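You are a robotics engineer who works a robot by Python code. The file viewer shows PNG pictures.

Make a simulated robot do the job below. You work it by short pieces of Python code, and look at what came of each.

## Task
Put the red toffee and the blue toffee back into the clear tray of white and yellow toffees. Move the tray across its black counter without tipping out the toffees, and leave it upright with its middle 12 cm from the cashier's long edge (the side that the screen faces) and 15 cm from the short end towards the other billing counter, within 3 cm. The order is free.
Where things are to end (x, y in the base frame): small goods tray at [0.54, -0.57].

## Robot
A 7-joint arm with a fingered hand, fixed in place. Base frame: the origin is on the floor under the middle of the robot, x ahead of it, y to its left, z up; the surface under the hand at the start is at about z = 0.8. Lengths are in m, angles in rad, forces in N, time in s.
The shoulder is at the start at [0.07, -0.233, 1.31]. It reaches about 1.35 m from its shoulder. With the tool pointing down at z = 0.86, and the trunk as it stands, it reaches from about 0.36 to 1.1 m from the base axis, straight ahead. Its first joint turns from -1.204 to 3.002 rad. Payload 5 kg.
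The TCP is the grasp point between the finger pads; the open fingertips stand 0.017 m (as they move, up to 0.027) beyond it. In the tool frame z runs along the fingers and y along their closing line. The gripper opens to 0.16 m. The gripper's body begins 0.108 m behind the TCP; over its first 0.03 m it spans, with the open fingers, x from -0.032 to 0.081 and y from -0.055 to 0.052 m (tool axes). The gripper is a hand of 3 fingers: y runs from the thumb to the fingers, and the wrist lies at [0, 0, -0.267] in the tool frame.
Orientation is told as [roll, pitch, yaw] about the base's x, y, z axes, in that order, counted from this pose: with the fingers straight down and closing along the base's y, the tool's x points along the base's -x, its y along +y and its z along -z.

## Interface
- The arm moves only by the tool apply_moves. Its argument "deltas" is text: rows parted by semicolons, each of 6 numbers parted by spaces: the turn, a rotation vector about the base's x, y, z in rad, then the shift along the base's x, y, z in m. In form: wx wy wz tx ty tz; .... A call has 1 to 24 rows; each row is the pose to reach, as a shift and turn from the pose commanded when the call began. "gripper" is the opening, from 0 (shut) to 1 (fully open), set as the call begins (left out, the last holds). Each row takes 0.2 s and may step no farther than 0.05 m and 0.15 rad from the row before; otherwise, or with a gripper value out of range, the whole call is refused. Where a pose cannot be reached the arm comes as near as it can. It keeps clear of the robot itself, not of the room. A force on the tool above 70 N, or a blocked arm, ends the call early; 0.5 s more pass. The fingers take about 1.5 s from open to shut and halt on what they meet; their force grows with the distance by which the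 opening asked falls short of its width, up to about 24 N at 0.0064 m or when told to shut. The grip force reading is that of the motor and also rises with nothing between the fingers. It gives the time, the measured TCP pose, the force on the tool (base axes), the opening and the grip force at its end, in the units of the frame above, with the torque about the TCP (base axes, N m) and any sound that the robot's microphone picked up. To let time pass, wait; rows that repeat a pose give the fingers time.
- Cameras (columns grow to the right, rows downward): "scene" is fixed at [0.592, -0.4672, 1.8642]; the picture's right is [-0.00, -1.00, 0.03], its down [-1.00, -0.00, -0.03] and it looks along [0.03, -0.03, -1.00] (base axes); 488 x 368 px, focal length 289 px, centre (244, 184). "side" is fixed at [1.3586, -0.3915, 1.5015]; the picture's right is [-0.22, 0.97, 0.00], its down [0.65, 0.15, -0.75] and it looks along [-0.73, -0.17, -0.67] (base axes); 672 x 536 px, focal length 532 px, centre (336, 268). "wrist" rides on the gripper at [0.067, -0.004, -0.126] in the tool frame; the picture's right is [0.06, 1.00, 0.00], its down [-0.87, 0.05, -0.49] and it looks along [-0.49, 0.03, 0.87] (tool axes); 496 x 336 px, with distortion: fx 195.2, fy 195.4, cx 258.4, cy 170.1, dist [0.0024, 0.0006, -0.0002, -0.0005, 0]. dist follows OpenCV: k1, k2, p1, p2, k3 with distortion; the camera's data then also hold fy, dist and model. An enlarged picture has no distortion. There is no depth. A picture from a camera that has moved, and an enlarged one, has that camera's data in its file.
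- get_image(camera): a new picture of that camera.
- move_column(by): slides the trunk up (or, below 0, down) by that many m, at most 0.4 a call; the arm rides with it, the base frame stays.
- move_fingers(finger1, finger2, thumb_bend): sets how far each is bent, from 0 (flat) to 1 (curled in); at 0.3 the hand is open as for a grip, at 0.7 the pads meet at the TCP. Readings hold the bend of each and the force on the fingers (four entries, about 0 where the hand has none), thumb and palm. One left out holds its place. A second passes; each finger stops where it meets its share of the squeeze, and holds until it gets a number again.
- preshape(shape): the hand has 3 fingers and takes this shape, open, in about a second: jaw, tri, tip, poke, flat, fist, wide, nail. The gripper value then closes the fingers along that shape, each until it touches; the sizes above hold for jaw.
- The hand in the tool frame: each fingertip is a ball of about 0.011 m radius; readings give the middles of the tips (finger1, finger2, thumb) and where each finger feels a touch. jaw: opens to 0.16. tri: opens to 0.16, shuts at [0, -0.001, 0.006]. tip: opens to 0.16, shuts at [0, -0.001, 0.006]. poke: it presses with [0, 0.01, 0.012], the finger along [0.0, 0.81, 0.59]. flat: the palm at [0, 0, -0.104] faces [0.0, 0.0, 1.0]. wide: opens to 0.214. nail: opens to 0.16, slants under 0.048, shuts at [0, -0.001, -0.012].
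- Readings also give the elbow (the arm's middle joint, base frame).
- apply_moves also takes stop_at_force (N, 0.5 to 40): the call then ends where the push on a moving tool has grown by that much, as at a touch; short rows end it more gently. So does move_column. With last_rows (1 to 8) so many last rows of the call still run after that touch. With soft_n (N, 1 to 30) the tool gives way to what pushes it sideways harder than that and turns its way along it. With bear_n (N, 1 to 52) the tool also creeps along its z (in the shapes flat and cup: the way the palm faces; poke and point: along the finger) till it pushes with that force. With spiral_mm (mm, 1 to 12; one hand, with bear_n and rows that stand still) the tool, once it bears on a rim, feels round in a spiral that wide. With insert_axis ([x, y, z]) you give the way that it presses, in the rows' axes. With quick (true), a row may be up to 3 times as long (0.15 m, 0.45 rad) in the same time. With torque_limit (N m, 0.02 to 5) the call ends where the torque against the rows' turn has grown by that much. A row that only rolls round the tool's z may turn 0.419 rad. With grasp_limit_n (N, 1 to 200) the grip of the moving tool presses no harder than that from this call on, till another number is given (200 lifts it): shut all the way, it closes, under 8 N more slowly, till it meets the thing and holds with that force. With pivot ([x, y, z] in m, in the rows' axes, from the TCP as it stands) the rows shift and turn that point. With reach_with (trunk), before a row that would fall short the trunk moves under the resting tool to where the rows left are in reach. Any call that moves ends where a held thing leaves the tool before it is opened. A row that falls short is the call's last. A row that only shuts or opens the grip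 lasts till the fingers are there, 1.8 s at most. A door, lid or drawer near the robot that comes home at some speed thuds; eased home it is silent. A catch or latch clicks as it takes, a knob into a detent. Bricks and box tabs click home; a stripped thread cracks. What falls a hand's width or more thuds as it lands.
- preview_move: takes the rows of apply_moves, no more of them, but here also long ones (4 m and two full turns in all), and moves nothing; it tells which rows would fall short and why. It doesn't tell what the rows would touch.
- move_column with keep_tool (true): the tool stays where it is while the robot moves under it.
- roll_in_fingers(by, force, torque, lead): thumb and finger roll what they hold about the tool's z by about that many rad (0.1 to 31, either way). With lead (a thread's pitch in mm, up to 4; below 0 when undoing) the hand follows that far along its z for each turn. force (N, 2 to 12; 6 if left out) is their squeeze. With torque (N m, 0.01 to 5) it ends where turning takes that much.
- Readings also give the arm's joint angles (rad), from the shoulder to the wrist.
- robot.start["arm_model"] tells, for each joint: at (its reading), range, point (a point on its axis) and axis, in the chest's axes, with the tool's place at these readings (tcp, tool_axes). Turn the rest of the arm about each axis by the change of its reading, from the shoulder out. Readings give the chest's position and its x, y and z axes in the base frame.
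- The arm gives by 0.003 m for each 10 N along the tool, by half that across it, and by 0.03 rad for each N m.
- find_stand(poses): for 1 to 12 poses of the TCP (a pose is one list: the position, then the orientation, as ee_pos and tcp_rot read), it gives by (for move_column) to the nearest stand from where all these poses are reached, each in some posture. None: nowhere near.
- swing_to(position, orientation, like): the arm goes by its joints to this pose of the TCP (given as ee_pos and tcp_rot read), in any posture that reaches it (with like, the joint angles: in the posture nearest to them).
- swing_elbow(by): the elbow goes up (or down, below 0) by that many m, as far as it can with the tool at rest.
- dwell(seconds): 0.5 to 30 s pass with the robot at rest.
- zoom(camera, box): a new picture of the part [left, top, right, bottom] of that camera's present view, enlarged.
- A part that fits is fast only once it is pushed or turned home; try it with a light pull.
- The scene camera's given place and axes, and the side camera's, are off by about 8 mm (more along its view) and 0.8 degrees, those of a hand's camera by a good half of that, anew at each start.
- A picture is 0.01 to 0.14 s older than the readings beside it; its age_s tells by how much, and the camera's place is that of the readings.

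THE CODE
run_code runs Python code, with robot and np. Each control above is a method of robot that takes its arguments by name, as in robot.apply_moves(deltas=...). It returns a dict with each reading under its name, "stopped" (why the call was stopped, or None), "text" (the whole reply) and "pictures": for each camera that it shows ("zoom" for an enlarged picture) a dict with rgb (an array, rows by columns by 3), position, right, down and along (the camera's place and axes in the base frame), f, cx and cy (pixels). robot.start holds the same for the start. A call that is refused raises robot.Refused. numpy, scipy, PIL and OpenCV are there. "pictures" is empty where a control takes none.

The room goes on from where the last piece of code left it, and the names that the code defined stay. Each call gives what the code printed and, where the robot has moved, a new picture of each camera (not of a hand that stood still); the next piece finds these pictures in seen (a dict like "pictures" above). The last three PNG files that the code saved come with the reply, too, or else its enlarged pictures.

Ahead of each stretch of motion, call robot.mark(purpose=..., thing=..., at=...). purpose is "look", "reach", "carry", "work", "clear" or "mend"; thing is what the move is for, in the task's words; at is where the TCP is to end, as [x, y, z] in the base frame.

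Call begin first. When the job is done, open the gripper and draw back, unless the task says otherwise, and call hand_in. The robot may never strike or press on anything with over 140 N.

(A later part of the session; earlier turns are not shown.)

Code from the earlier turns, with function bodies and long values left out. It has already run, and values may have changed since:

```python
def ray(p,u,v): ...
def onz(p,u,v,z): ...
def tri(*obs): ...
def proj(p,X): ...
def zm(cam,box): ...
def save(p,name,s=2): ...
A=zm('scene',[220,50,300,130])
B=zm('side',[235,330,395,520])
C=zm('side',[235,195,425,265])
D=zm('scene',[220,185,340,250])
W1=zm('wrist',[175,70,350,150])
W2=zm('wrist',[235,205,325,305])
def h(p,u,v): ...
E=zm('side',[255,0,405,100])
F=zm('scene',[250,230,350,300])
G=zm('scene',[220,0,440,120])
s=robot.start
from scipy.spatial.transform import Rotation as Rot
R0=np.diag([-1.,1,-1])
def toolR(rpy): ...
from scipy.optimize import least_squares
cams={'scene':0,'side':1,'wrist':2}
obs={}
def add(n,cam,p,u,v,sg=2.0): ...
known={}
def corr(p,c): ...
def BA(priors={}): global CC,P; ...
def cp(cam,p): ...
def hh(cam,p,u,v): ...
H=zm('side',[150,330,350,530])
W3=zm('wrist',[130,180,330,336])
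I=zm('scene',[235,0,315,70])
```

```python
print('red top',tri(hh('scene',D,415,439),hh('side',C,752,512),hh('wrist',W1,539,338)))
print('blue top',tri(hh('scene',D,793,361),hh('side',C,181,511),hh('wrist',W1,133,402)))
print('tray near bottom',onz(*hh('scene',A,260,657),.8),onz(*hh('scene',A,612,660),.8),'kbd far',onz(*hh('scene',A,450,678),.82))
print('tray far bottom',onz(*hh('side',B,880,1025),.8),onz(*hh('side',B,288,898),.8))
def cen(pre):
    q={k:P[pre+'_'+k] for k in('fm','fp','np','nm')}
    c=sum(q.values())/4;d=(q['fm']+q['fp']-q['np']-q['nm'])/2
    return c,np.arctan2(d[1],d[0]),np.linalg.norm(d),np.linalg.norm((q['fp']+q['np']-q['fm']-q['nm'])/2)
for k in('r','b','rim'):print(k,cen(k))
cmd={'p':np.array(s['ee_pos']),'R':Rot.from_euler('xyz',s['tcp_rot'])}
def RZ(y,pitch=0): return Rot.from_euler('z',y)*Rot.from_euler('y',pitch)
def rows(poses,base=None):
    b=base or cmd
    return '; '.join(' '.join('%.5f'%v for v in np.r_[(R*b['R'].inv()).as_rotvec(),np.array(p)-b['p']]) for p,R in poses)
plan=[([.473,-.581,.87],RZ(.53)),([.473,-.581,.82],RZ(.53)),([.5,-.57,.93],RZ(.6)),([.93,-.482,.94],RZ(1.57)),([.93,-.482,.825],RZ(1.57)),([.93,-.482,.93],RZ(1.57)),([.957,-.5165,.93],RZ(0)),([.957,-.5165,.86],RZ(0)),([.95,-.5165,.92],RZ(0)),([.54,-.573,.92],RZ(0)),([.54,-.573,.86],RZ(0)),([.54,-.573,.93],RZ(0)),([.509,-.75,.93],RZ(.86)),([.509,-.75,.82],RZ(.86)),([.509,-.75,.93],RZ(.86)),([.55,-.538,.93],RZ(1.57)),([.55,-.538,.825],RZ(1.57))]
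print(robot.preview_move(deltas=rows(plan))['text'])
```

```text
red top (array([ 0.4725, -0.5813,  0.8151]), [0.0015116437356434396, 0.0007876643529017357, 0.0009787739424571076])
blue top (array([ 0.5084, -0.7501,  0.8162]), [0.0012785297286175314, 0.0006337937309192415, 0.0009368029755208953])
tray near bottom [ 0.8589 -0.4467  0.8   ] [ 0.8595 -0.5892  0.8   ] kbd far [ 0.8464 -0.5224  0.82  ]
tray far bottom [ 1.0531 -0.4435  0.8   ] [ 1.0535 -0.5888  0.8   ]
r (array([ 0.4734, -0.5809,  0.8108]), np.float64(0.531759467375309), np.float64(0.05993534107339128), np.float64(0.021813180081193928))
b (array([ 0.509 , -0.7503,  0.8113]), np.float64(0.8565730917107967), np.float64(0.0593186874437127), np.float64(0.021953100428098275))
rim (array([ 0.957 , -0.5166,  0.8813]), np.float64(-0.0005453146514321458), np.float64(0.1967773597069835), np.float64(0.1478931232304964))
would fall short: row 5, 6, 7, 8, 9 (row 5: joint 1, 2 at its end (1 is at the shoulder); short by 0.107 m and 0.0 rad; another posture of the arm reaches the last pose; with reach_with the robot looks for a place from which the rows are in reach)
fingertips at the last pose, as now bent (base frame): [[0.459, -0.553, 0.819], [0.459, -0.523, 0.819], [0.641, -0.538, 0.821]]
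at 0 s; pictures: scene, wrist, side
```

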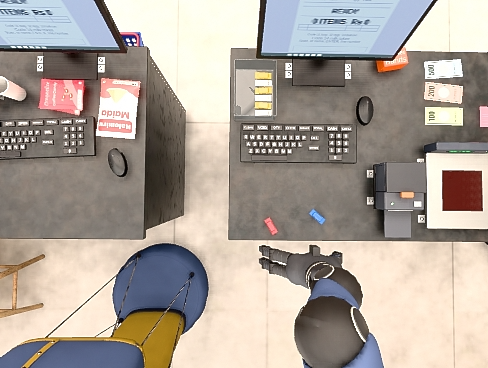

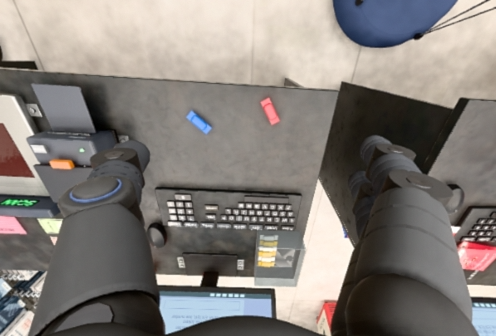

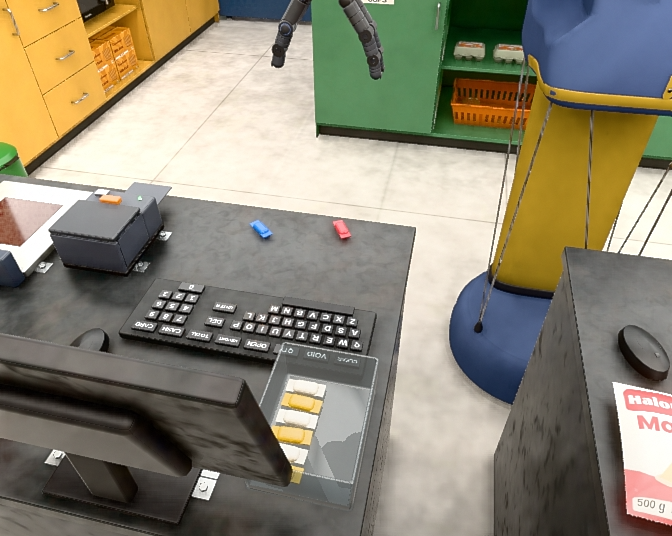

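```python
am=s['arm_model'];q0=np.array(am['at']);rng=np.array(am['range']);pts=np.array(am['point']);axs=np.array(am['axis'])
axs/=np.linalg.norm(axs,axis=1)[:,None]
chP=np.array(s['chest position']);chR=np.array(s['chest axes']).T
def fk(q,dz=0):
    R=np.eye(3);t=np.zeros(3);J=[]
    for i in range(7):
        J.append(R@pts[i]+t)
        Ri=Rot.from_rotvec(axs[i]*(q[i]-q0[i])).as_matrix()
        t=R@(pts[i]-Ri@pts[i])+t;R=R@Ri
    p=R@np.array(am['tcp'])+t;Rt=R@np.array(am['tool_axes']).T
    o=chP+[0,0,dz]
    return o+chR@p,Rot.from_matrix(chR@Rt@R0.T),[o+chR@j for j in J]
print(fk(q0)[0],fk(q0)[1].as_rotvec(),np.array(fk(q0)[2]))
def iks(p,R,dz=0,n=30,seed=0):
    rs=np.random.RandomState(seed);out=[]
    for k in range(n):
        qi=rng[:,0]+rs.rand(7)*(rng[:,1]-rng[:,0])
        def f(q):
            a,b,_=fk(q,dz);return np.r_[a-p,.3*(b*R.inv()).as_rotvec(),1e-4*(q-qi)]
        so=least_squares(f,qi,bounds=(rng[:,0],rng[:,1]),max_nfev=60)
        if np.linalg.norm(so.fun[:6])<1e-3: out.append(so.x)
    return sorted(out,key=lambda q:q[2])
np.set_printoptions(precision=3,suppress=True,linewidth=150)
for p,R in [plan[1],plan[4],plan[7]]:
    print(p)
    for q in iks(np.array(p),R,n=16):print(q,fk(q)[2][3])
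print(robot.find_stand(poses=[list(p)+list(R.as_euler('xyz')) for p,R in plan[1:11]])['text'])
```

```text
[ 0.4361 -0.6077  1.1531] [-0.0049 -0.0007 -0.0009] [[ 0.0692 -0.1451  1.3093]
 [ 0.0692 -0.233   1.3094]
 [ 0.0445 -0.3726  1.4005]
 [ 0.024  -0.7038  1.6146]
 [ 0.413  -0.5705  1.5038]
 [ 0.4359 -0.6064  1.4198]
 [ 0.4359 -0.6066  1.3648]]
[0.473, -0.581, 0.82]
[ 1.249  1.539 -1.553  2.114 -1.313 -0.164  0.024] [ 0.122 -0.793  1.292]
[ 0.145  1.493 -0.389  2.108 -1.4   -0.19   0.012] [ 0.112 -0.792  1.257]
[-0.547  1.937 -0.074  2.139 -0.86  -0.054  0.109] [ 0.204 -0.759  1.459]
[-0.549  1.768  0.076  2.129 -1.072 -0.1    0.065] [ 0.16  -0.783  1.386]
[-0.732  1.653  0.362  2.12  -1.219 -0.138  0.038] [ 0.135 -0.792  1.33 ]
[ 1.479 -0.14   1.789  2.107  1.418 -0.195  0.649] [ 0.627 -0.191  1.25 ]
[ 1.673 -0.076  1.992  2.123  1.163 -0.123  0.611] [ 0.63  -0.225  1.352]
[0.93, -0.482, 0.825]
[ 1.602  0.683 -1.974  1.053 -1.246  0.208 -1.171] [ 0.527 -0.561  1.309]
[ 1.46   0.703 -1.646  0.997 -1.402  0.008 -1.272] [ 0.519 -0.568  1.257]
[ 1.441  0.703 -1.601  0.99  -1.422 -0.02  -1.283] [ 0.518 -0.568  1.25 ]
[ 1.395  0.701 -1.492  0.973 -1.466 -0.09  -1.309] [ 0.516 -0.567  1.233]
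[ 1.395  0.701 -1.492  0.973 -1.466 -0.091 -1.309] [ 0.516 -0.567  1.233]
[ 0.727  0.273 -0.01   1.212  0.515 -2.007  2.492] [ 0.457 -0.384  0.93 ]
[ 0.719  0.247  0.057  1.228  0.364 -1.994  2.6  ] [ 0.456 -0.373  0.925]
[ 0.715  0.223  0.121  1.238  0.215 -1.986  2.707] [ 0.456 -0.361  0.921]
[ 1.435 -0.144  1.586  0.972  1.466 -0.091  0.748] [ 0.625 -0.19   1.233]
[1.841 0.042 2.566 1.191 0.665 0.582 0.196] [ 0.617 -0.277  1.428]
[0.957, -0.5165, 0.86]
[ 1.559  0.654 -1.81   0.86  -1.377  0.152  0.222] [ 0.537 -0.546  1.295]
[ 1.478  0.658 -1.589  0.817 -1.466 -0.002  0.159] [ 0.535 -0.547  1.265]
[ 1.478  0.658 -1.589  0.817 -1.466 -0.002  0.159] [ 0.535 -0.547  1.265]
[ 0.818  0.199  0.299  1.135 -0.22  -1.977 -1.717] [ 0.494 -0.355  0.961]
[ 0.824  0.189  0.333  1.129 -0.305 -1.981 -1.653] [ 0.497 -0.351  0.963]
[ 0.858  0.158  0.451  1.093 -0.598 -2.005 -1.433] [ 0.509 -0.338  0.974]
[ 1.498 -0.041  1.645  0.816  1.465 -0.     2.364] [ 0.63  -0.247  1.266]
[ 1.643 -0.016  2.03   0.918  1.241  0.331  2.201] [ 0.631 -0.258  1.333]
[1.844 0.105 2.566 1.075 0.699 0.679 1.785] [ 0.613 -0.312  1.429]
by: -0.1
at 0 s; pictures: scene, wrist, side
```

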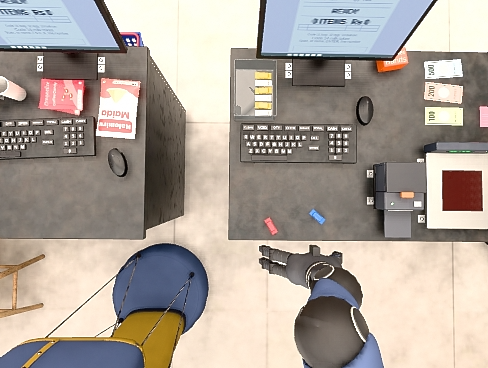

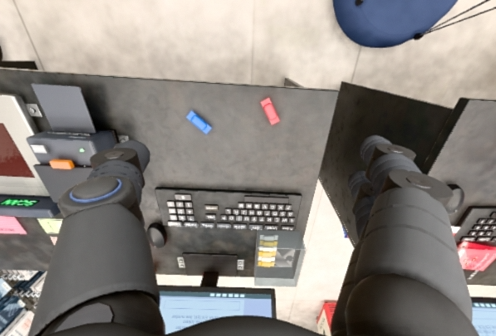

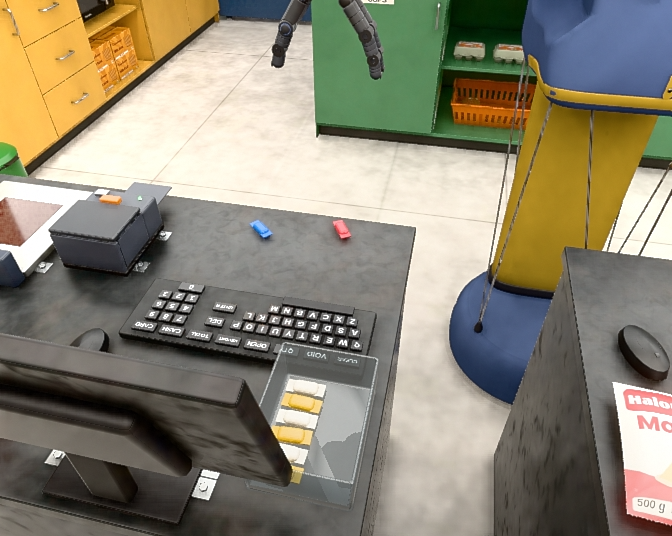

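```python
def ik(p,R,qi,dz=0,w=1e-3):
    def f(q):
        a,b,_=fk(q,dz);return np.r_[a-p,.3*(b*R.inv()).as_rotvec(),w*(q-qi)]
    so=least_squares(f,np.clip(qi,rng[:,0]+1e-3,rng[:,1]-1e-3),bounds=(rng[:,0],rng[:,1]),max_nfev=100)
    return so.x,np.linalg.norm(so.fun[:6])
for dz in(-.2,-.1,0,.1):
    print('dz',dz)
    for nm,qi in(('A',[1.6,1.0,-1.9,1.5,-1.1,0,0]),('B',[-.7,2.2,.5,1.5,-.8,0,0])):
        for i in(1,4,5,7,10,13,16):
            q,e=ik(np.array(plan[i][0]),plan[i][1],np.array(qi),dz);print(nm,i,q,round(e,4),fk(q,dz)[2][3])
for pl in (plan[:4],plan[:5],plan[:3]+plan[6:9],plan[:3]+[([.957,-.5165,.93],RZ(0,-.3)),([.957,-.5165,.86],RZ(0,-.3))]):
    print(robot.preview_move(deltas=rows(pl))['text'])
```

```text
dz -0.2
A 1 [ 2.541  1.38  -2.566  2.161 -1.466  0.126  0.171] 0.0622 [ 0.167 -0.781  1.196]
A 4 [ 1.888  0.681 -2.084  1.119 -1.4    0.355 -1.165] 0.0 [ 0.509 -0.561  1.235]
A 5 [ 2.037  0.629 -2.187  1.078 -1.466  0.48  -1.212] 0.0 [ 0.501 -0.539  1.302]
A 7 [ 1.887  0.624 -2.09   0.919 -1.466  0.402  0.25 ] 0.0 [ 0.526 -0.535  1.24 ]
A 10 [ 2.602  1.298 -2.566  2.075 -1.466  0.217  0.661] 0.0264 [ 0.184 -0.768  1.24 ]
A 13 [ 0.203  1.771 -0.263  1.835 -1.466  0.175 -0.633] 0.0 [ 0.084 -0.785  1.217]
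A 16 [ 2.485  1.316 -2.467  2.124 -1.466  0.172 -0.85 ] 0.0 [ 0.193 -0.771  1.222]
B 1 [-0.084  2.166 -0.26   2.237 -0.932  0.261  0.168] 0.0 [ 0.131 -0.703  1.412]
B 4 [-1.074  2.565  0.614  1.209 -1.074  0.613 -0.983] 0.0 [ 0.508 -0.521  1.313]
B 5 [-1.012  2.566  0.719  1.133 -1.298  0.634 -1.126] 0.0 [ 0.495 -0.518  1.342]
B 7 [-1.148  2.566  0.761  0.994 -1.28   0.6    0.362] 0.0 [ 0.523 -0.517  1.284]
B 10 [-0.265  1.935  0.228  2.104 -1.341  0.273  0.655] 0.0 [ 0.159 -0.755  1.3  ]
B 13 [-0.132  2.188 -0.414  1.896 -0.849  0.413 -0.471] 0.0 [ 0.144 -0.7    1.415]
B 16 [-0.346  2.105  0.117  2.148 -1.068  0.273 -0.796] 0.0 [ 0.203 -0.714  1.369]
dz -0.1
A 1 [-0.018  1.607 -0.084  2.181 -1.466 -0.028  0.078] 0.0003 [ 0.107 -0.794  1.226]
A 4 [ 1.796  0.678 -2.136  1.13  -1.257  0.336 -1.115] 0.0 [ 0.519 -0.561  1.292]
A 5 [ 1.893  0.68  -2.081  1.117 -1.407  0.356 -1.169] 0.0 [ 0.509 -0.561  1.337]
A 7 [ 1.707  0.661 -1.896  0.909 -1.447  0.233  0.244] 0.0 [ 0.531 -0.55   1.261]
A 10 [ 2.279  1.417 -2.337  2.081 -1.466  0.056  0.627] 0.0 [ 0.172 -0.784  1.263]
A 13 [ 0.784  1.619 -0.884  1.806 -1.466  0.01  -0.66 ] 0.0001 [ 0.087 -0.795  1.225]
A 16 [ 1.823  1.393 -1.915  2.094 -1.466 -0.009 -0.877] 0.0 [ 0.202 -0.78   1.231]
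B 1 [-0.281  2.067 -0.226  2.209 -0.871  0.094  0.157] 0.0 [ 0.176 -0.731  1.449]
B 4 [-1.152  2.566  0.543  1.249 -0.883  0.558 -0.875] 0.0065 [ 0.522 -0.523  1.376]
B 5 [-1.069  2.566  0.615  1.208 -1.081  0.616 -0.986] 0.0 [ 0.507 -0.521  1.415]
B 7 [-1.152  2.566  0.557  1.138 -0.942  0.616  0.594] 0.0117 [ 0.522 -0.522  1.376]
B 10 [-0.458  1.888  0.24   2.098 -1.225  0.128  0.659] 0.0 [ 0.183 -0.764  1.358]
B 13 [-0.291  2.103 -0.385  1.876 -0.757  0.295 -0.455] 0.0 [ 0.181 -0.724  1.461]
B 16 [-0.556  2.075  0.137  2.126 -0.953  0.127 -0.796] 0.0 [ 0.246 -0.722  1.424]
dz 0
A 1 [ 1.6    1.537 -1.915  2.115 -1.299 -0.16   0.026] 0.0 [ 0.124 -0.793  1.298]
A 4 [ 1.693  0.65  -2.193  1.092 -1.116  0.331 -1.082] 0.0 [ 0.534 -0.549  1.345]
A 5 [ 1.801  0.679 -2.134  1.131 -1.264  0.337 -1.117] 0.0 [ 0.519 -0.561  1.394]
A 7 [ 1.591  0.65  -1.896  0.878 -1.337  0.211  0.251] 0.0 [ 0.538 -0.544  1.307]
A 10 [ 1.667  1.434 -1.884  2.032 -1.369 -0.085  0.587] 0.0 [ 0.182 -0.785  1.309]
A 13 [ 1.607  1.576 -1.89   1.758 -1.293 -0.052 -0.685] 0.0 [ 0.103 -0.795  1.299]
A 16 [ 1.656  1.364 -1.961  2.037 -1.287 -0.121 -0.919] 0.0 [ 0.219 -0.776  1.308]
B 1 [-0.541  1.901 -0.048  2.137 -0.906 -0.063  0.099] 0.0 [ 0.194 -0.765  1.444]
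B 4 [-1.152  2.566  0.364  1.377 -0.562  0.458 -0.7  ] 0.0459 [ 0.52  -0.528  1.472]
B 5 [-1.152  2.566  0.553  1.242 -0.9    0.561 -0.885] 0.0051 [ 0.522 -0.522  1.476]
B 7 [-1.152  2.566  0.373  1.276 -0.606  0.535  0.802] 0.0433 [ 0.52  -0.528  1.472]
B 10 [-0.71   1.897  0.278  2.055 -1.055  0.015  0.647] 0.0 [ 0.22  -0.762  1.43 ]
B 13 [-0.495  1.982 -0.257  1.815 -0.736  0.182 -0.482] 0.0 [ 0.203 -0.752  1.482]
B 16 [-0.804  2.087  0.178  2.067 -0.806  0.014 -0.807] 0.0 [ 0.299 -0.718  1.479]
dz 0.1
A 1 [ 1.483  1.463 -2.031  2.019 -1.072 -0.236 -0.032] 0.0 [ 0.161 -0.788  1.384]
A 4 [ 1.581  0.596 -2.258  1.005 -0.975  0.353 -1.055] 0.0 [ 0.55  -0.524  1.391]
A 5 [ 1.699  0.652 -2.19   1.095 -1.124  0.331 -1.084] 0.0 [ 0.533 -0.55   1.447]
A 7 [ 1.471  0.604 -1.906  0.783 -1.231  0.214  0.229] 0.0 [ 0.548 -0.523  1.349]
A 10 [ 1.536  1.382 -1.97   1.954 -1.168 -0.164  0.54 ] 0.0 [ 0.208 -0.778  1.39 ]
A 13 [ 1.511  1.503 -2.021  1.682 -1.064 -0.058 -0.695] 0.0 [ 0.14  -0.791  1.389]
A 16 [ 1.546  1.299 -2.068  1.946 -1.082 -0.19  -0.969] 0.0 [ 0.252 -0.765  1.387]
B 1 [-0.957  1.877  0.201  2.036 -0.789 -0.156  0.052] 0.0 [ 0.234 -0.766  1.481]
B 4 [-1.152  2.566  0.235  1.483 -0.348  0.326 -0.609] 0.1053 [ 0.519 -0.532  1.569]
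B 5 [-1.152  2.566  0.372  1.371 -0.576  0.464 -0.707] 0.0434 [ 0.52  -0.528  1.572]
B 7 [-1.152  2.566  0.238  1.395 -0.372  0.4    0.923] 0.0959 [ 0.519 -0.532  1.569]
B 10 [-0.991  1.949  0.335  1.977 -0.859 -0.06   0.632] 0.0 [ 0.272 -0.75   1.5  ]
B 13 [-0.842  1.851  0.057  1.715 -0.754  0.08  -0.549] 0.0 [ 0.211 -0.772  1.486]
B 16 [-1.061  2.142  0.221  1.975 -0.635 -0.057 -0.815] 0.0 [ 0.358 -0.701  1.529]
every row is in reach
fingertips at the last pose, as now bent (base frame): [[0.839, -0.497, 0.934], [0.839, -0.467, 0.934], [1.021, -0.482, 0.936]]
would fall short: row 5 (row 5: joint 1, 2 at its end (1 is at the shoulder); short by 0.107 m and 0.0 rad; another posture of the arm reaches the last pose; with reach_with the robot looks for a place from which the rows are in reach)
fingertips at the last pose, as now bent (base frame): [[0.839, -0.497, 0.819], [0.839, -0.467, 0.819], [1.021, -0.482, 0.821]]
would fall short: row 4, 5, 6 (row 4: joint 1, 2 at its end (1 is at the shoulder); short by 0.024 m and 0.035 rad; another posture of the arm reaches the last pose; with reach_with the robot looks for a place from which the rows are in reach)
fingertips at the last pose, as now bent (base frame): [[0.934, -0.426, 0.914], [0.964, -0.426, 0.914], [0.949, -0.608, 0.916]]
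every row is in reach
fingertips at the last pose, as now bent (base frame): [[0.944, -0.426, 0.85], [0.973, -0.426, 0.859], [0.957, -0.608, 0.857]]
at 0 s; pictures: scene, wrist, side
```

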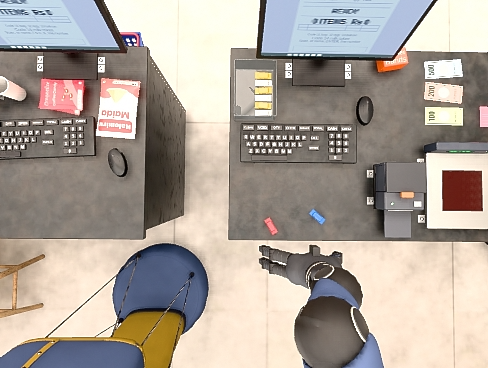

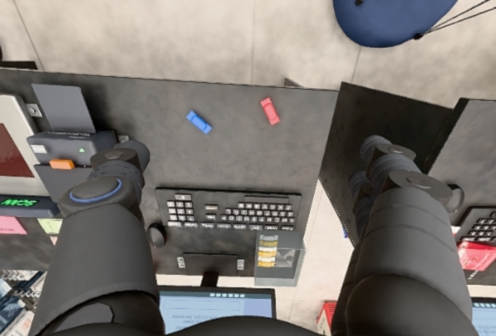

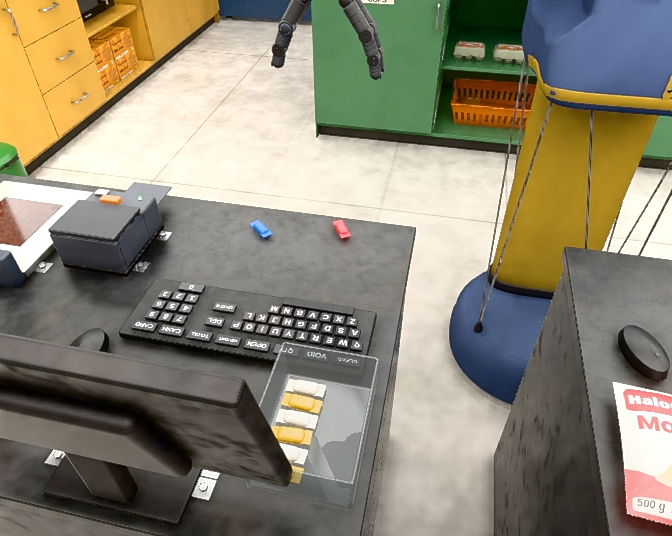

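```python
for z in(.90,.93,.96):
  for qi in([1.6,1.5,-1.9,2.1,-1.3,-.1,0],[1.4,1.5,-1.6,2.1,-1.3,-.1,0]):
    qa,e=ik(np.array([.473,-.581,z]),RZ(.532),np.array(qi));print(z,qa,e)
qa,e=ik(np.array([.473,-.581,.90]),RZ(.532),np.array([1.6,1.5,-1.9,2.1,-1.3,-.1,0]))
for t in np.linspace(0,1,11):
    a,b,J=fk(q0+(qa-q0)*t);print(round(t,1),a,b.as_euler('xyz'),J[3])
```

```text
0.9 [ 1.476  1.572 -1.597  2.169 -1.466 -0.068  0.062] 0.0015541986661617205
0.9 [ 1.188  1.572 -1.309  2.17  -1.466 -0.068  0.062] 0.0014630845592596873
0.93 [-0.002  1.623 -0.089  2.187 -1.466 -0.009  0.081] 0.0002098188434674168
0.93 [-0.004  1.623 -0.087  2.187 -1.466 -0.009  0.081] 0.00017895261471607388
0.96 [ 0.031  1.671 -0.088  2.2   -1.466  0.048  0.093] 0.00010785247190644928
0.96 [ 0.031  1.671 -0.088  2.2   -1.466  0.048  0.093] 9.200836867787232e-05
0.0 [ 0.436 -0.608  1.153] [-0.005 -0.001 -0.001] [ 0.024 -0.704  1.615]
0.1 [ 0.421 -0.63   1.127] [ 0.017 -0.022 -0.014] [-0.002 -0.724  1.576]
0.2 [ 0.41  -0.644  1.097] [ 0.039 -0.036 -0.011] [-0.019 -0.741  1.535]
0.3 [ 0.404 -0.649  1.064] [ 0.06  -0.044  0.008] [-0.028 -0.756  1.493]
0.4 [ 0.403 -0.648  1.031] [ 0.077 -0.048  0.043] [-0.028 -0.769  1.453]
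0.5 [ 0.406 -0.641  0.999] [ 0.089 -0.05   0.093] [-0.02  -0.779  1.414]
0.6 [ 0.414 -0.63   0.969] [ 0.092 -0.05   0.159] [-0.005 -0.787  1.38 ]
0.7 [ 0.425 -0.617  0.944] [ 0.086 -0.047  0.238] [ 0.016 -0.792  1.351]
0.8 [ 0.439 -0.603  0.924] [ 0.068 -0.04   0.328] [ 0.043 -0.795  1.328]
0.9 [ 0.455 -0.591  0.909] [ 0.04  -0.026  0.427] [ 0.073 -0.796  1.313]
1.0 [ 0.473 -0.581  0.899] [ 0.    -0.004  0.532] [ 0.106 -0.795  1.305]
at 0 s; pictures: none, as the robot has not moved
```

```python
red=np.array([.4732,-.581]);yr=.532
qa,e=ik(np.r_[red,.865],RZ(yr),np.array([1.6,1.5,-1.9,2.1,-1.3,-.1,0]));print(qa,e)
robot.mark(purpose='reach',thing='red toffee',at=[.473,-.581,.822])
r=robot.swing_to(position=[float(red[0]),float(red[1]),.865],orientation=[0,0,yr],like=[float(v) for v in qa])
print(r['text'])
```

```text
[ 1.648  1.558 -1.854  2.148 -1.397 -0.111  0.048] 5.772179255420613e-07
time: 7.5
ee_pos: [0.4733, -0.5799, 0.8647]
tcp_rot: [-0.001, -0.001, 0.531]
ft_force: [-0.7, 0.1, 0.0]
ft_torque: [0.04, -0.04, 0.0]
grip_width: 0.1601
grasp_force: 0.0
shape: jaw
bend: [0.3, 0.3, 0.3]
finger forces: [0.0, 0.0, 0.0, 0.1, 0.1, 0.0]
fingertips: [[0.0143, 0.0905, 0.0067], [-0.0145, 0.0897, 0.0061], [-0.0002, -0.0911, 0.0048]]
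joint angles: [1.196, 1.559, -1.389, 2.168, -1.412, -0.119, 0.068]
elbow: [0.1108, -0.7918, 1.3026]
trunk travel left (down, up): [-0.7, 0.24]
chest position: [0.0026, -0.0086, 1.3108]
chest axes: [[1.0, 0.0, -0.002], [0.0, 1.0, 0.0061], [0.002, -0.0061, 1.0]]
at 7 s; pictures: scene, wrist, side
```

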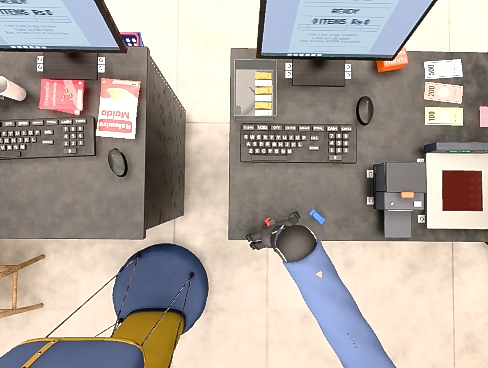

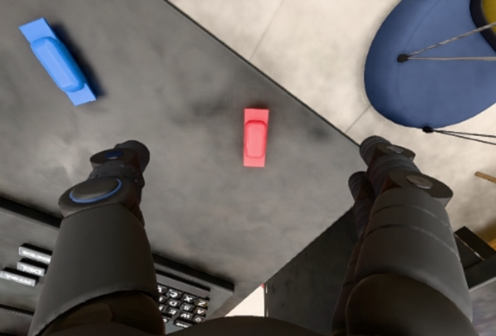

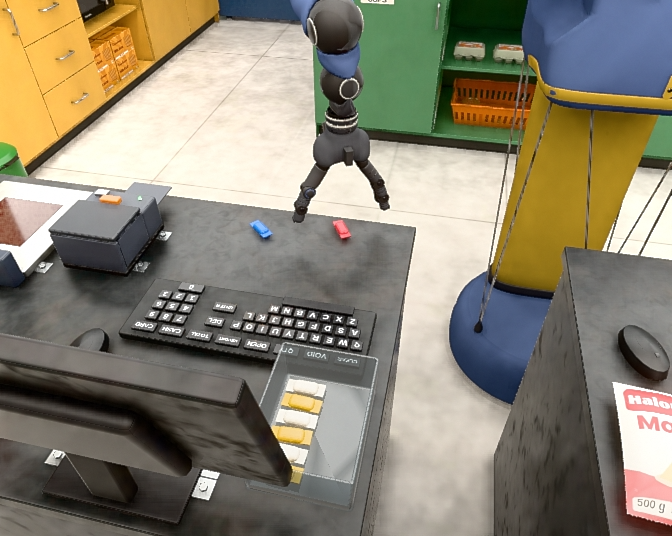

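```python
cmd={'p':np.r_[red,.865],'R':RZ(yr)}
W4=zm('wrist',[211,95,301,180]);save(W4,'w4.png')
W5=zm('wrist',[5,10,125,115]);save(W5,'w5.png')
E2=zm('side',[280,170,410,250]);save(E2,'e2.png')
for n in('r_fm','r_fp','r_np','r_nm'):print(n,np.array(proj(cp('wrist',W4),P[n]))*2+.5)
for n in('b_fm','b_fp','b_np','b_nm'):print(n,np.array(proj(cp('wrist',W5),P[n]))*2+.5)
def tips(r): return [np.array(r['ee_pos'])+toolR(r['tcp_rot'])@np.array(t) for t in r['fingertips']]
for X in tips(r):print(X,np.array(proj(cp('side',E2),X))*2+.5)
T1=tips(r)
```

```text
r_fm [400.9   549.226]
r_fp [559.659 556.096]
r_np [596.737 112.892]
r_nm [411.7   103.477]
b_fm [476.869 597.256]
b_fp [609.517 553.997]
b_np [273.436  45.848]
b_nm [131.086 107.578]
[ 0.415 -0.509  0.858] [1035.686  422.958]
[ 0.44  -0.495  0.859] [1084.284  497.488]
[ 0.52  -0.658  0.86 ] [203.309 622.149]
at 7 s; pictures: w4.png, w5.png, e2.png
```

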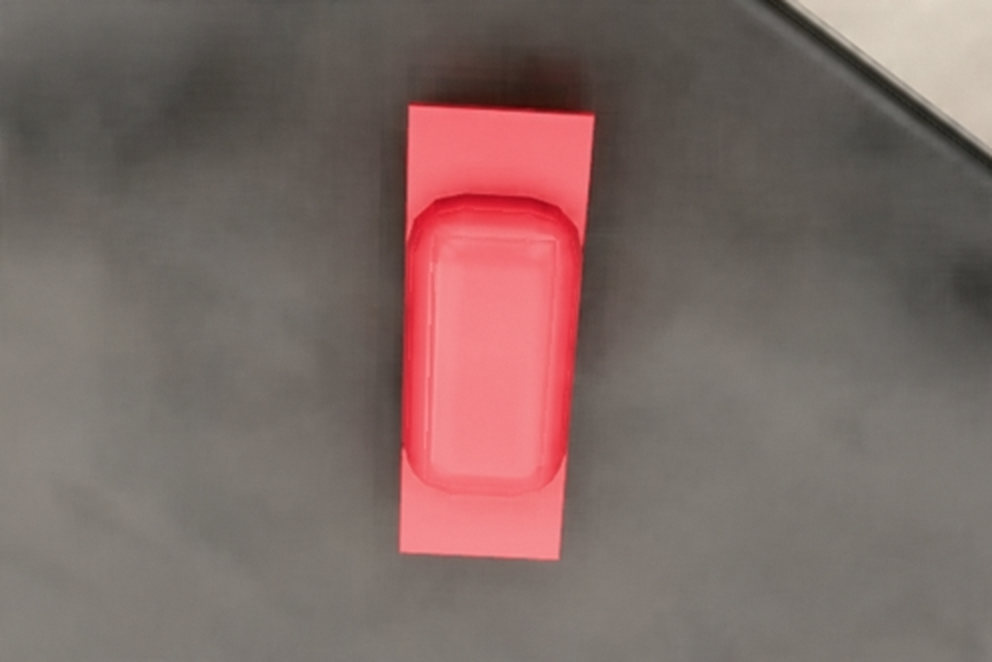

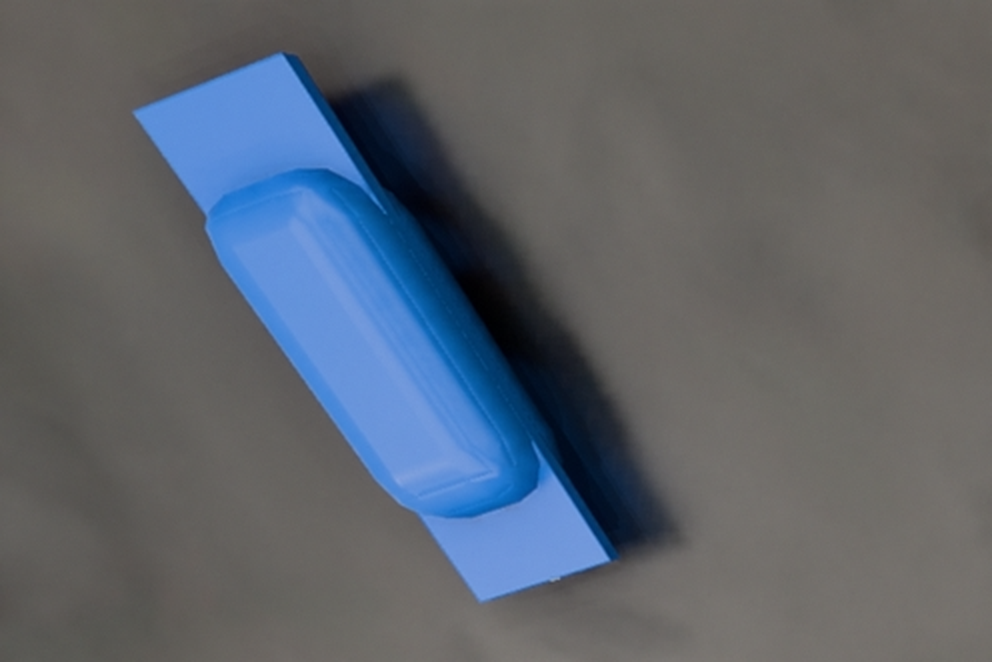

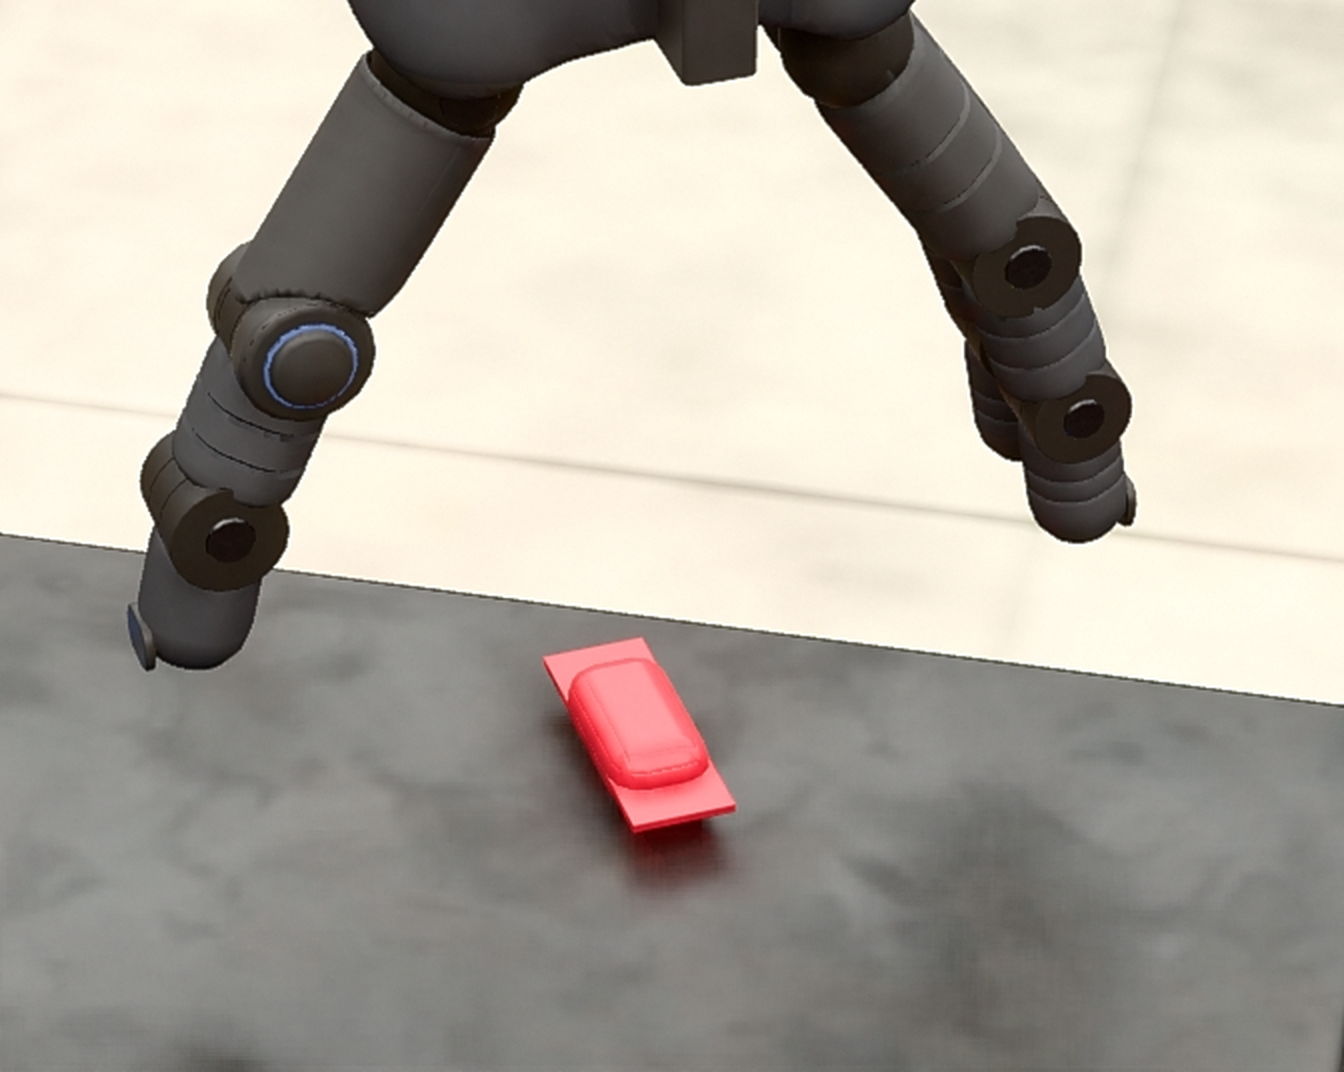

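```python
for n,uv in(('r_fm',(400,552)),('r_fp',(559,560)),('r_np',(594,114)),('r_nm',(409,104))):add(n,'wrist',W4,*uv,3)
for n,uv in(('b_fm',(480,602)),('b_fp',(611,559)),('b_np',(281,52)),('b_nm',(133,112))):add(n,'wrist',W5,*uv,4)
known['t1_1']=T1[1];known['t1_2']=T1[2]
add('t1_1','side',E2,1077,493,5);add('t1_2','side',E2,195,616,5)
np.set_printoptions(precision=4,suppress=True,linewidth=150)
BA()
for k in('r','b','rim'):print(k,cen(k))
print('top corners',tri(hh('wrist',W4,428,477),hh('side',E2,630,770)),tri(hh('wrist',W4,540,480),hh('side',E2,697,759)))
print(robot.preview_move(deltas=rows([plan[1],([.473,-.581,.86],RZ(.53))]+plan[2:]))['text'])
```

```text
[[-0.0033  0.0006 -0.0027 -0.0007 -0.0128 -0.0091]
 [ 0.0016 -0.0014 -0.0027  0.0021 -0.0001  0.0091]
 [ 0.0045  0.0007 -0.0021  0.002   0.0009  0.0045]] rms 0.34468600507499936
r_fm [ 0.5051 -0.5737  0.8098]
r_fp [ 0.494  -0.5548  0.8097]
r_np [ 0.4421 -0.5856  0.8104]
r_nm [ 0.4533 -0.6043  0.8106]
b_fm [ 0.5374 -0.7336  0.8102]
b_fp [ 0.5208 -0.7194  0.8099]
b_np [ 0.4817 -0.7643  0.8106]
b_nm [ 0.4984 -0.7788  0.81  ]
corner [ 0.4206 -0.425   0.799 ]
rim_np [ 0.8589 -0.4411  0.8805]
rim_nm [ 0.8592 -0.5888  0.8811]
rim_fp [ 1.0555 -0.4407  0.8807]
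rim_fm [ 1.0567 -0.5891  0.8795]
CLEAR [ 0.8307 -0.4936  0.8268]
VOID [ 0.8313 -0.5445  0.8262]
OPEN [ 0.8308 -0.6464  0.8265]
bolt [ 1.0677 -0.6435  0.807 ]
y3_a [ 0.9806 -0.5166  0.8147]
y3_b [ 0.9583 -0.5184  0.8143]
y5_a [ 0.9052 -0.5167  0.8139]
r (array([ 0.4736, -0.5796,  0.8101]), np.float64(0.534642214106921), np.float64(0.06020942246571281), np.float64(0.021852029395923095))
b (array([ 0.5096, -0.749 ,  0.8102]), np.float64(0.8570874729173849), np.float64(0.059562570478293164), np.float64(0.022014897102676477))
rim (array([ 0.9576, -0.5149,  0.8805]), np.float64(0.0005494316997915207), np.float64(0.1970601175457711), np.float64(0.1480487709800853))
top corners (array([ 0.4916, -0.5773,  0.8136]), [7.86870233161725e-05, 7.868702331613795e-05]) (array([ 0.4842, -0.5647,  0.8129]), [3.876312468068887e-05, 3.876312468072416e-05])
would fall short: row 13, 14 (row 13: joint 3, 5 at its end (1 is at the shoulder); short by 0.108 m and 0.524 rad; another posture of the arm reaches the last pose; with reach_with the robot looks for a place from which the rows are in reach)
fingertips at the last pose, as now bent (base frame): [[0.46, -0.553, 0.819], [0.46, -0.523, 0.819], [0.642, -0.538, 0.82]]
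at 7 s; pictures: scene, wrist, side
```

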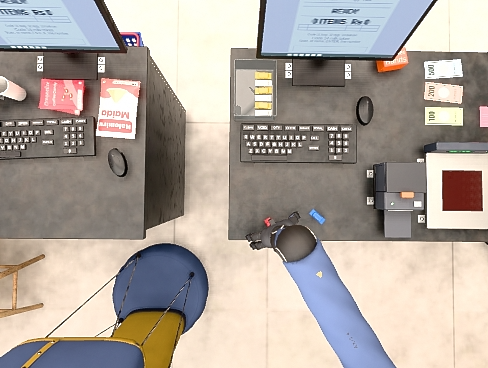

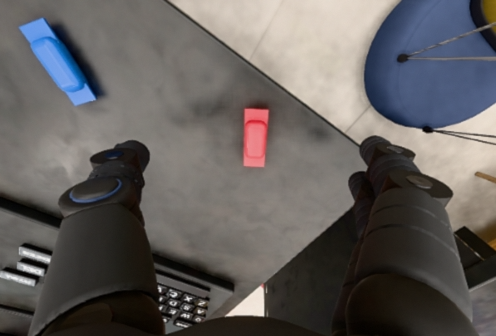

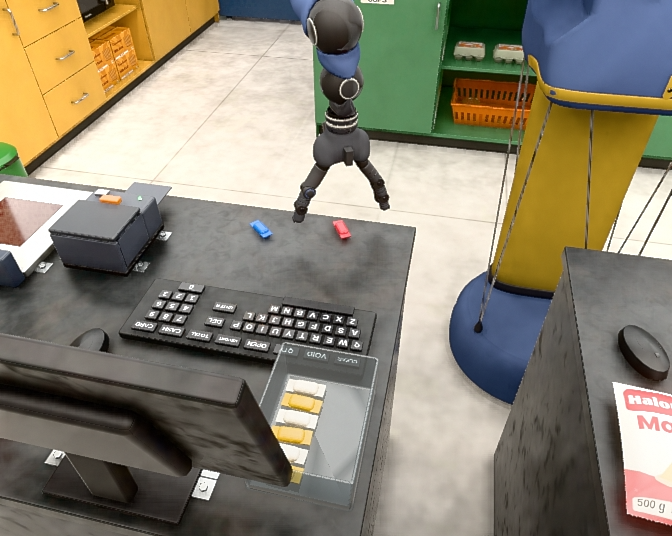

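```python
from scipy.spatial.transform import Slerp
def brief(r):
    print('t',r['time'],'stop',r['stopped'],'pos',r['ee_pos'],'rot',r['tcp_rot'],'F',r['ft_force'],'T',r['ft_torque'],'w',r['grip_width'],'gf',r['grasp_force'])
    print('   tips',r['fingertips'],'ff',r['finger forces'],'q',r['joint angles'])
def send(poses,**kw):
    global cmd
    r=robot.apply_moves(deltas=rows(poses),**kw)
    if r['stopped']: cmd={'p':np.array(r['ee_pos']),'R':poses[-1][1] if (poses[-1][1]*cmd['R'].inv()).magnitude()<1e-3 else Rot.from_euler('xyz',r['tcp_rot'])}
    else: cmd={'p':np.array(poses[-1][0],float),'R':poses[-1][1]}
    brief(r);return r
def line(p,R,n,ease=True,frm=None):
    b=frm or cmd
    t=np.arange(1,n+1)/n
    if ease:t=.5*t+.5*(3*t**2-2*t**3)
    sl=Slerp([0,1],Rot.concatenate([b['R'],R]))
    return [(b['p']+(np.array(p)-b['p'])*a,sl(min(a,1))) for a in t]
red=np.array([.4736,-.5796]);yr=.534
r=send(line(np.r_[red,.829],RZ(yr),6),gripper=.2125)
ext=max(t[2] for t in r['fingertips'])+.011
print('ext',ext)
r=send(line(np.r_[red,.7985+ext],RZ(yr),2,False),stop_at_force=2.5)
print(r['text'])
save(zm('wrist',[190,90,330,230]),'w.png');save(zm('side',[300,180,390,255]),'e.png')
```

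```text
t 9.1 stop None pos [0.474, -0.5807, 0.8295] rot [-0.001, -0.001, 0.531] F [-0.5, 0.2, 0.1] T [-0.01, -0.01, -0.02] w 0.0749 gf 0.0
   tips [[0.0156, 0.0419, 0.0062], [-0.015, 0.0416, 0.0057], [-0.0004, -0.0546, 0.0049]] ff [0.0, 0.0, 0.1, 0.0, 0.1, 0.0] q [1.145, 1.543, -1.419, 2.142, -1.346, -0.164, 0.049]
ext 0.0172
t 10.3 stop stopped in row 2: the force on the tool changed by as much as was asked; the commanded pose now lies on the row's line, as far along as the tool got pos [0.4731, -0.579, 0.8176] rot [-0.001, -0.001, 0.531] F [-0.2, 0.5, -0.1] T [-0.01, 0.0, 0.02] w 0.0295 gf 23.7
   tips [[0.016, 0.0189, 0.004], [-0.0152, 0.0185, 0.004], [0.0, -0.021, 0.0011]] ff [6.1, 6.1, 0.1, 0.1, 12.3, 0.1] q [1.127, 1.536, -1.426, 2.135, -1.325, -0.176, 0.045]
time: 10.3
ee_pos: [0.4731, -0.579, 0.8176]
tcp_rot: [-0.001, -0.001, 0.531]
ft_force: [-0.2, 0.5, -0.1]
ft_torque: [-0.01, 0.0, 0.02]
grip_width: 0.0295
grasp_force: 23.7
shape: jaw
bend: [0.66, 0.66, 0.63]
finger forces: [6.1, 6.1, 0.1, 0.1, 12.3, 0.1]
fingertips: [[0.016, 0.0189, 0.004], [-0.0152, 0.0185, 0.004], [0.0, -0.021, 0.0011]]
touch: [[0.0153, 0.0112, 0.0044], [-0.0152, 0.0107, 0.0047], [-0.0002, -0.0102, 0.0006]]
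joint angles: [1.127, 1.536, -1.426, 2.135, -1.325, -0.176, 0.045]
elbow: [0.124, -0.7919, 1.2909]
joints allow a turn about the tool's z of: [2.967, -2.967]
trunk travel left (down, up): [-0.701, 0.239]
chest position: [0.0028, -0.0088, 1.3107]
chest axes: [[1.0, 0.0, -0.0022], [0.0, 1.0, 0.0063], [0.0022, -0.0063, 1.0]]
stopped in row 2: the force on the tool changed by as much as was asked; the commanded pose now lies on the row's line, as far along as the tool got
at 10 s; pictures: scene, wrist, side, w.png, e.png
```

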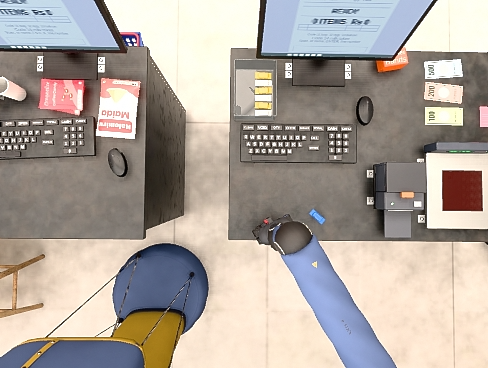

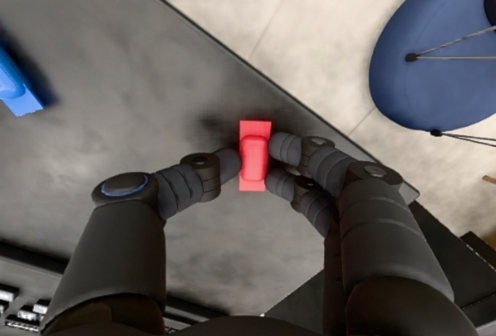

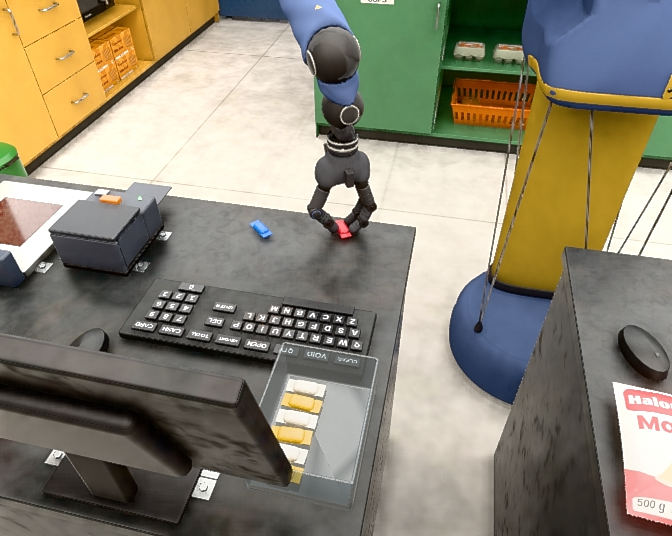

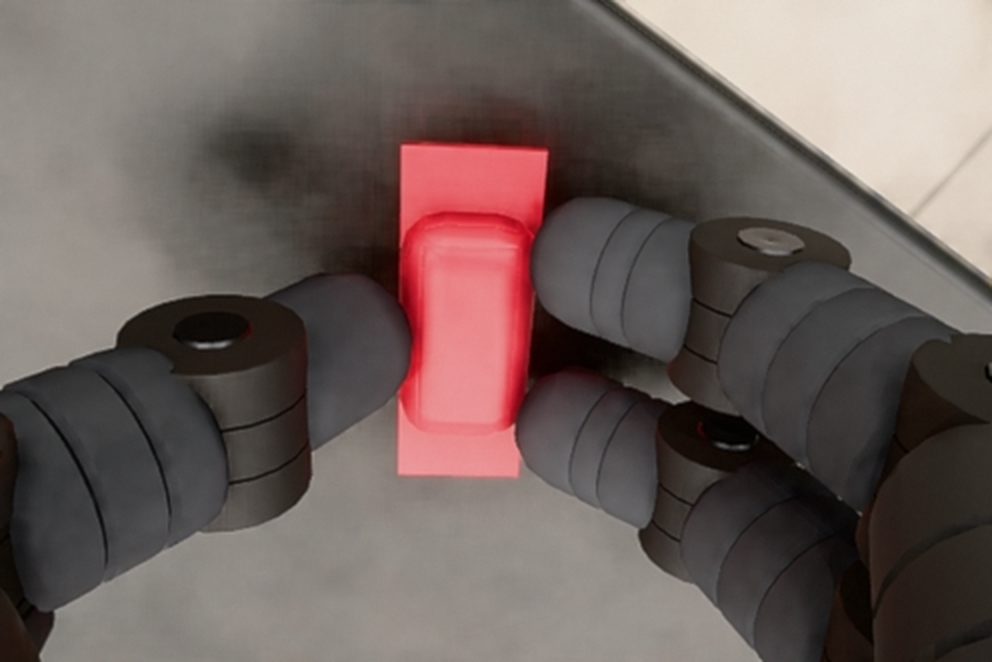

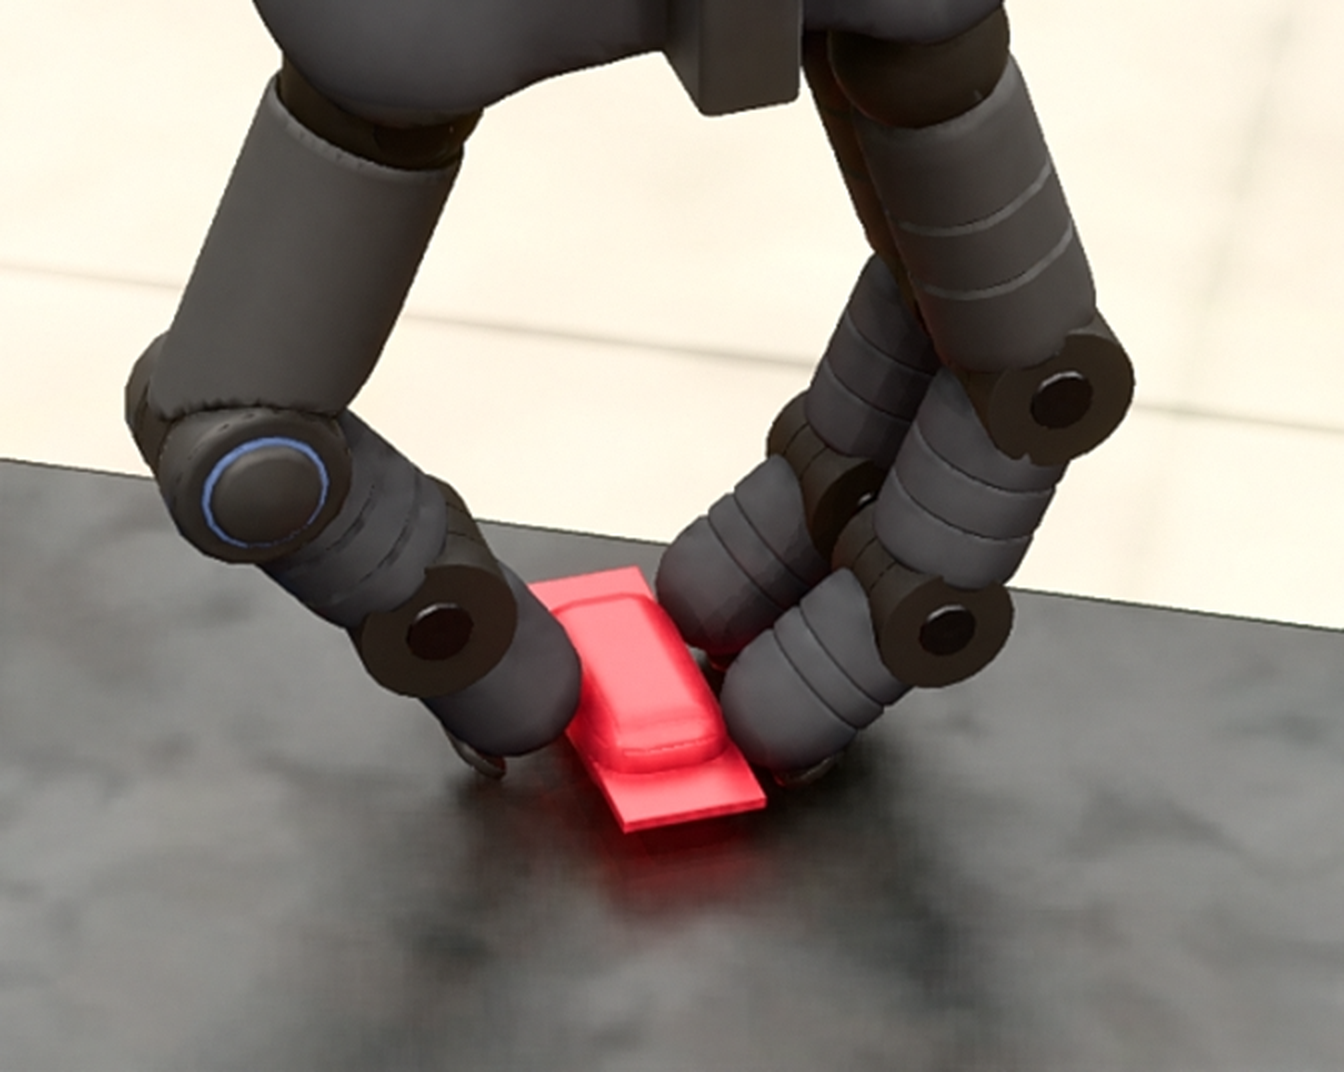

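```python
g=robot.get_image(camera='wrist');print(g['text'])
Wz=zm('wrist',[190,90,330,230]);Ez=zm('side',[300,180,390,255]);save(Wz,'w.png');save(Ez,'e.png')
for n,a,b in(('np',(548,149),(639,567)),('fm',(398,474),(624,826)),('fp',(517,477),(767,802))):
    print(n,tri(hh('wrist',Wz,*a),hh('side',Ez,*b)),P['r_'+n])
print(tips(r))
```

```text
taken
np (array([ 0.4424, -0.5841,  0.8108]), [0.00025553939087181836, 0.0002555393908717074]) [ 0.4421 -0.5856  0.8104]
fm (array([ 0.5055, -0.5726,  0.8113]), [0.00010154199543650803, 0.0001015419954363494]) [ 0.5051 -0.5737  0.8098]
fp (array([ 0.4945, -0.5537,  0.8104]), [0.0001829574581282629, 0.0001829574581281795]) [ 0.494  -0.5548  0.8097]
[array([ 0.4497, -0.5708,  0.8136]), array([ 0.4768, -0.5554,  0.8136]), array([ 0.4837, -0.5971,  0.8165])]
at 10 s; pictures: w.png, e.png
```

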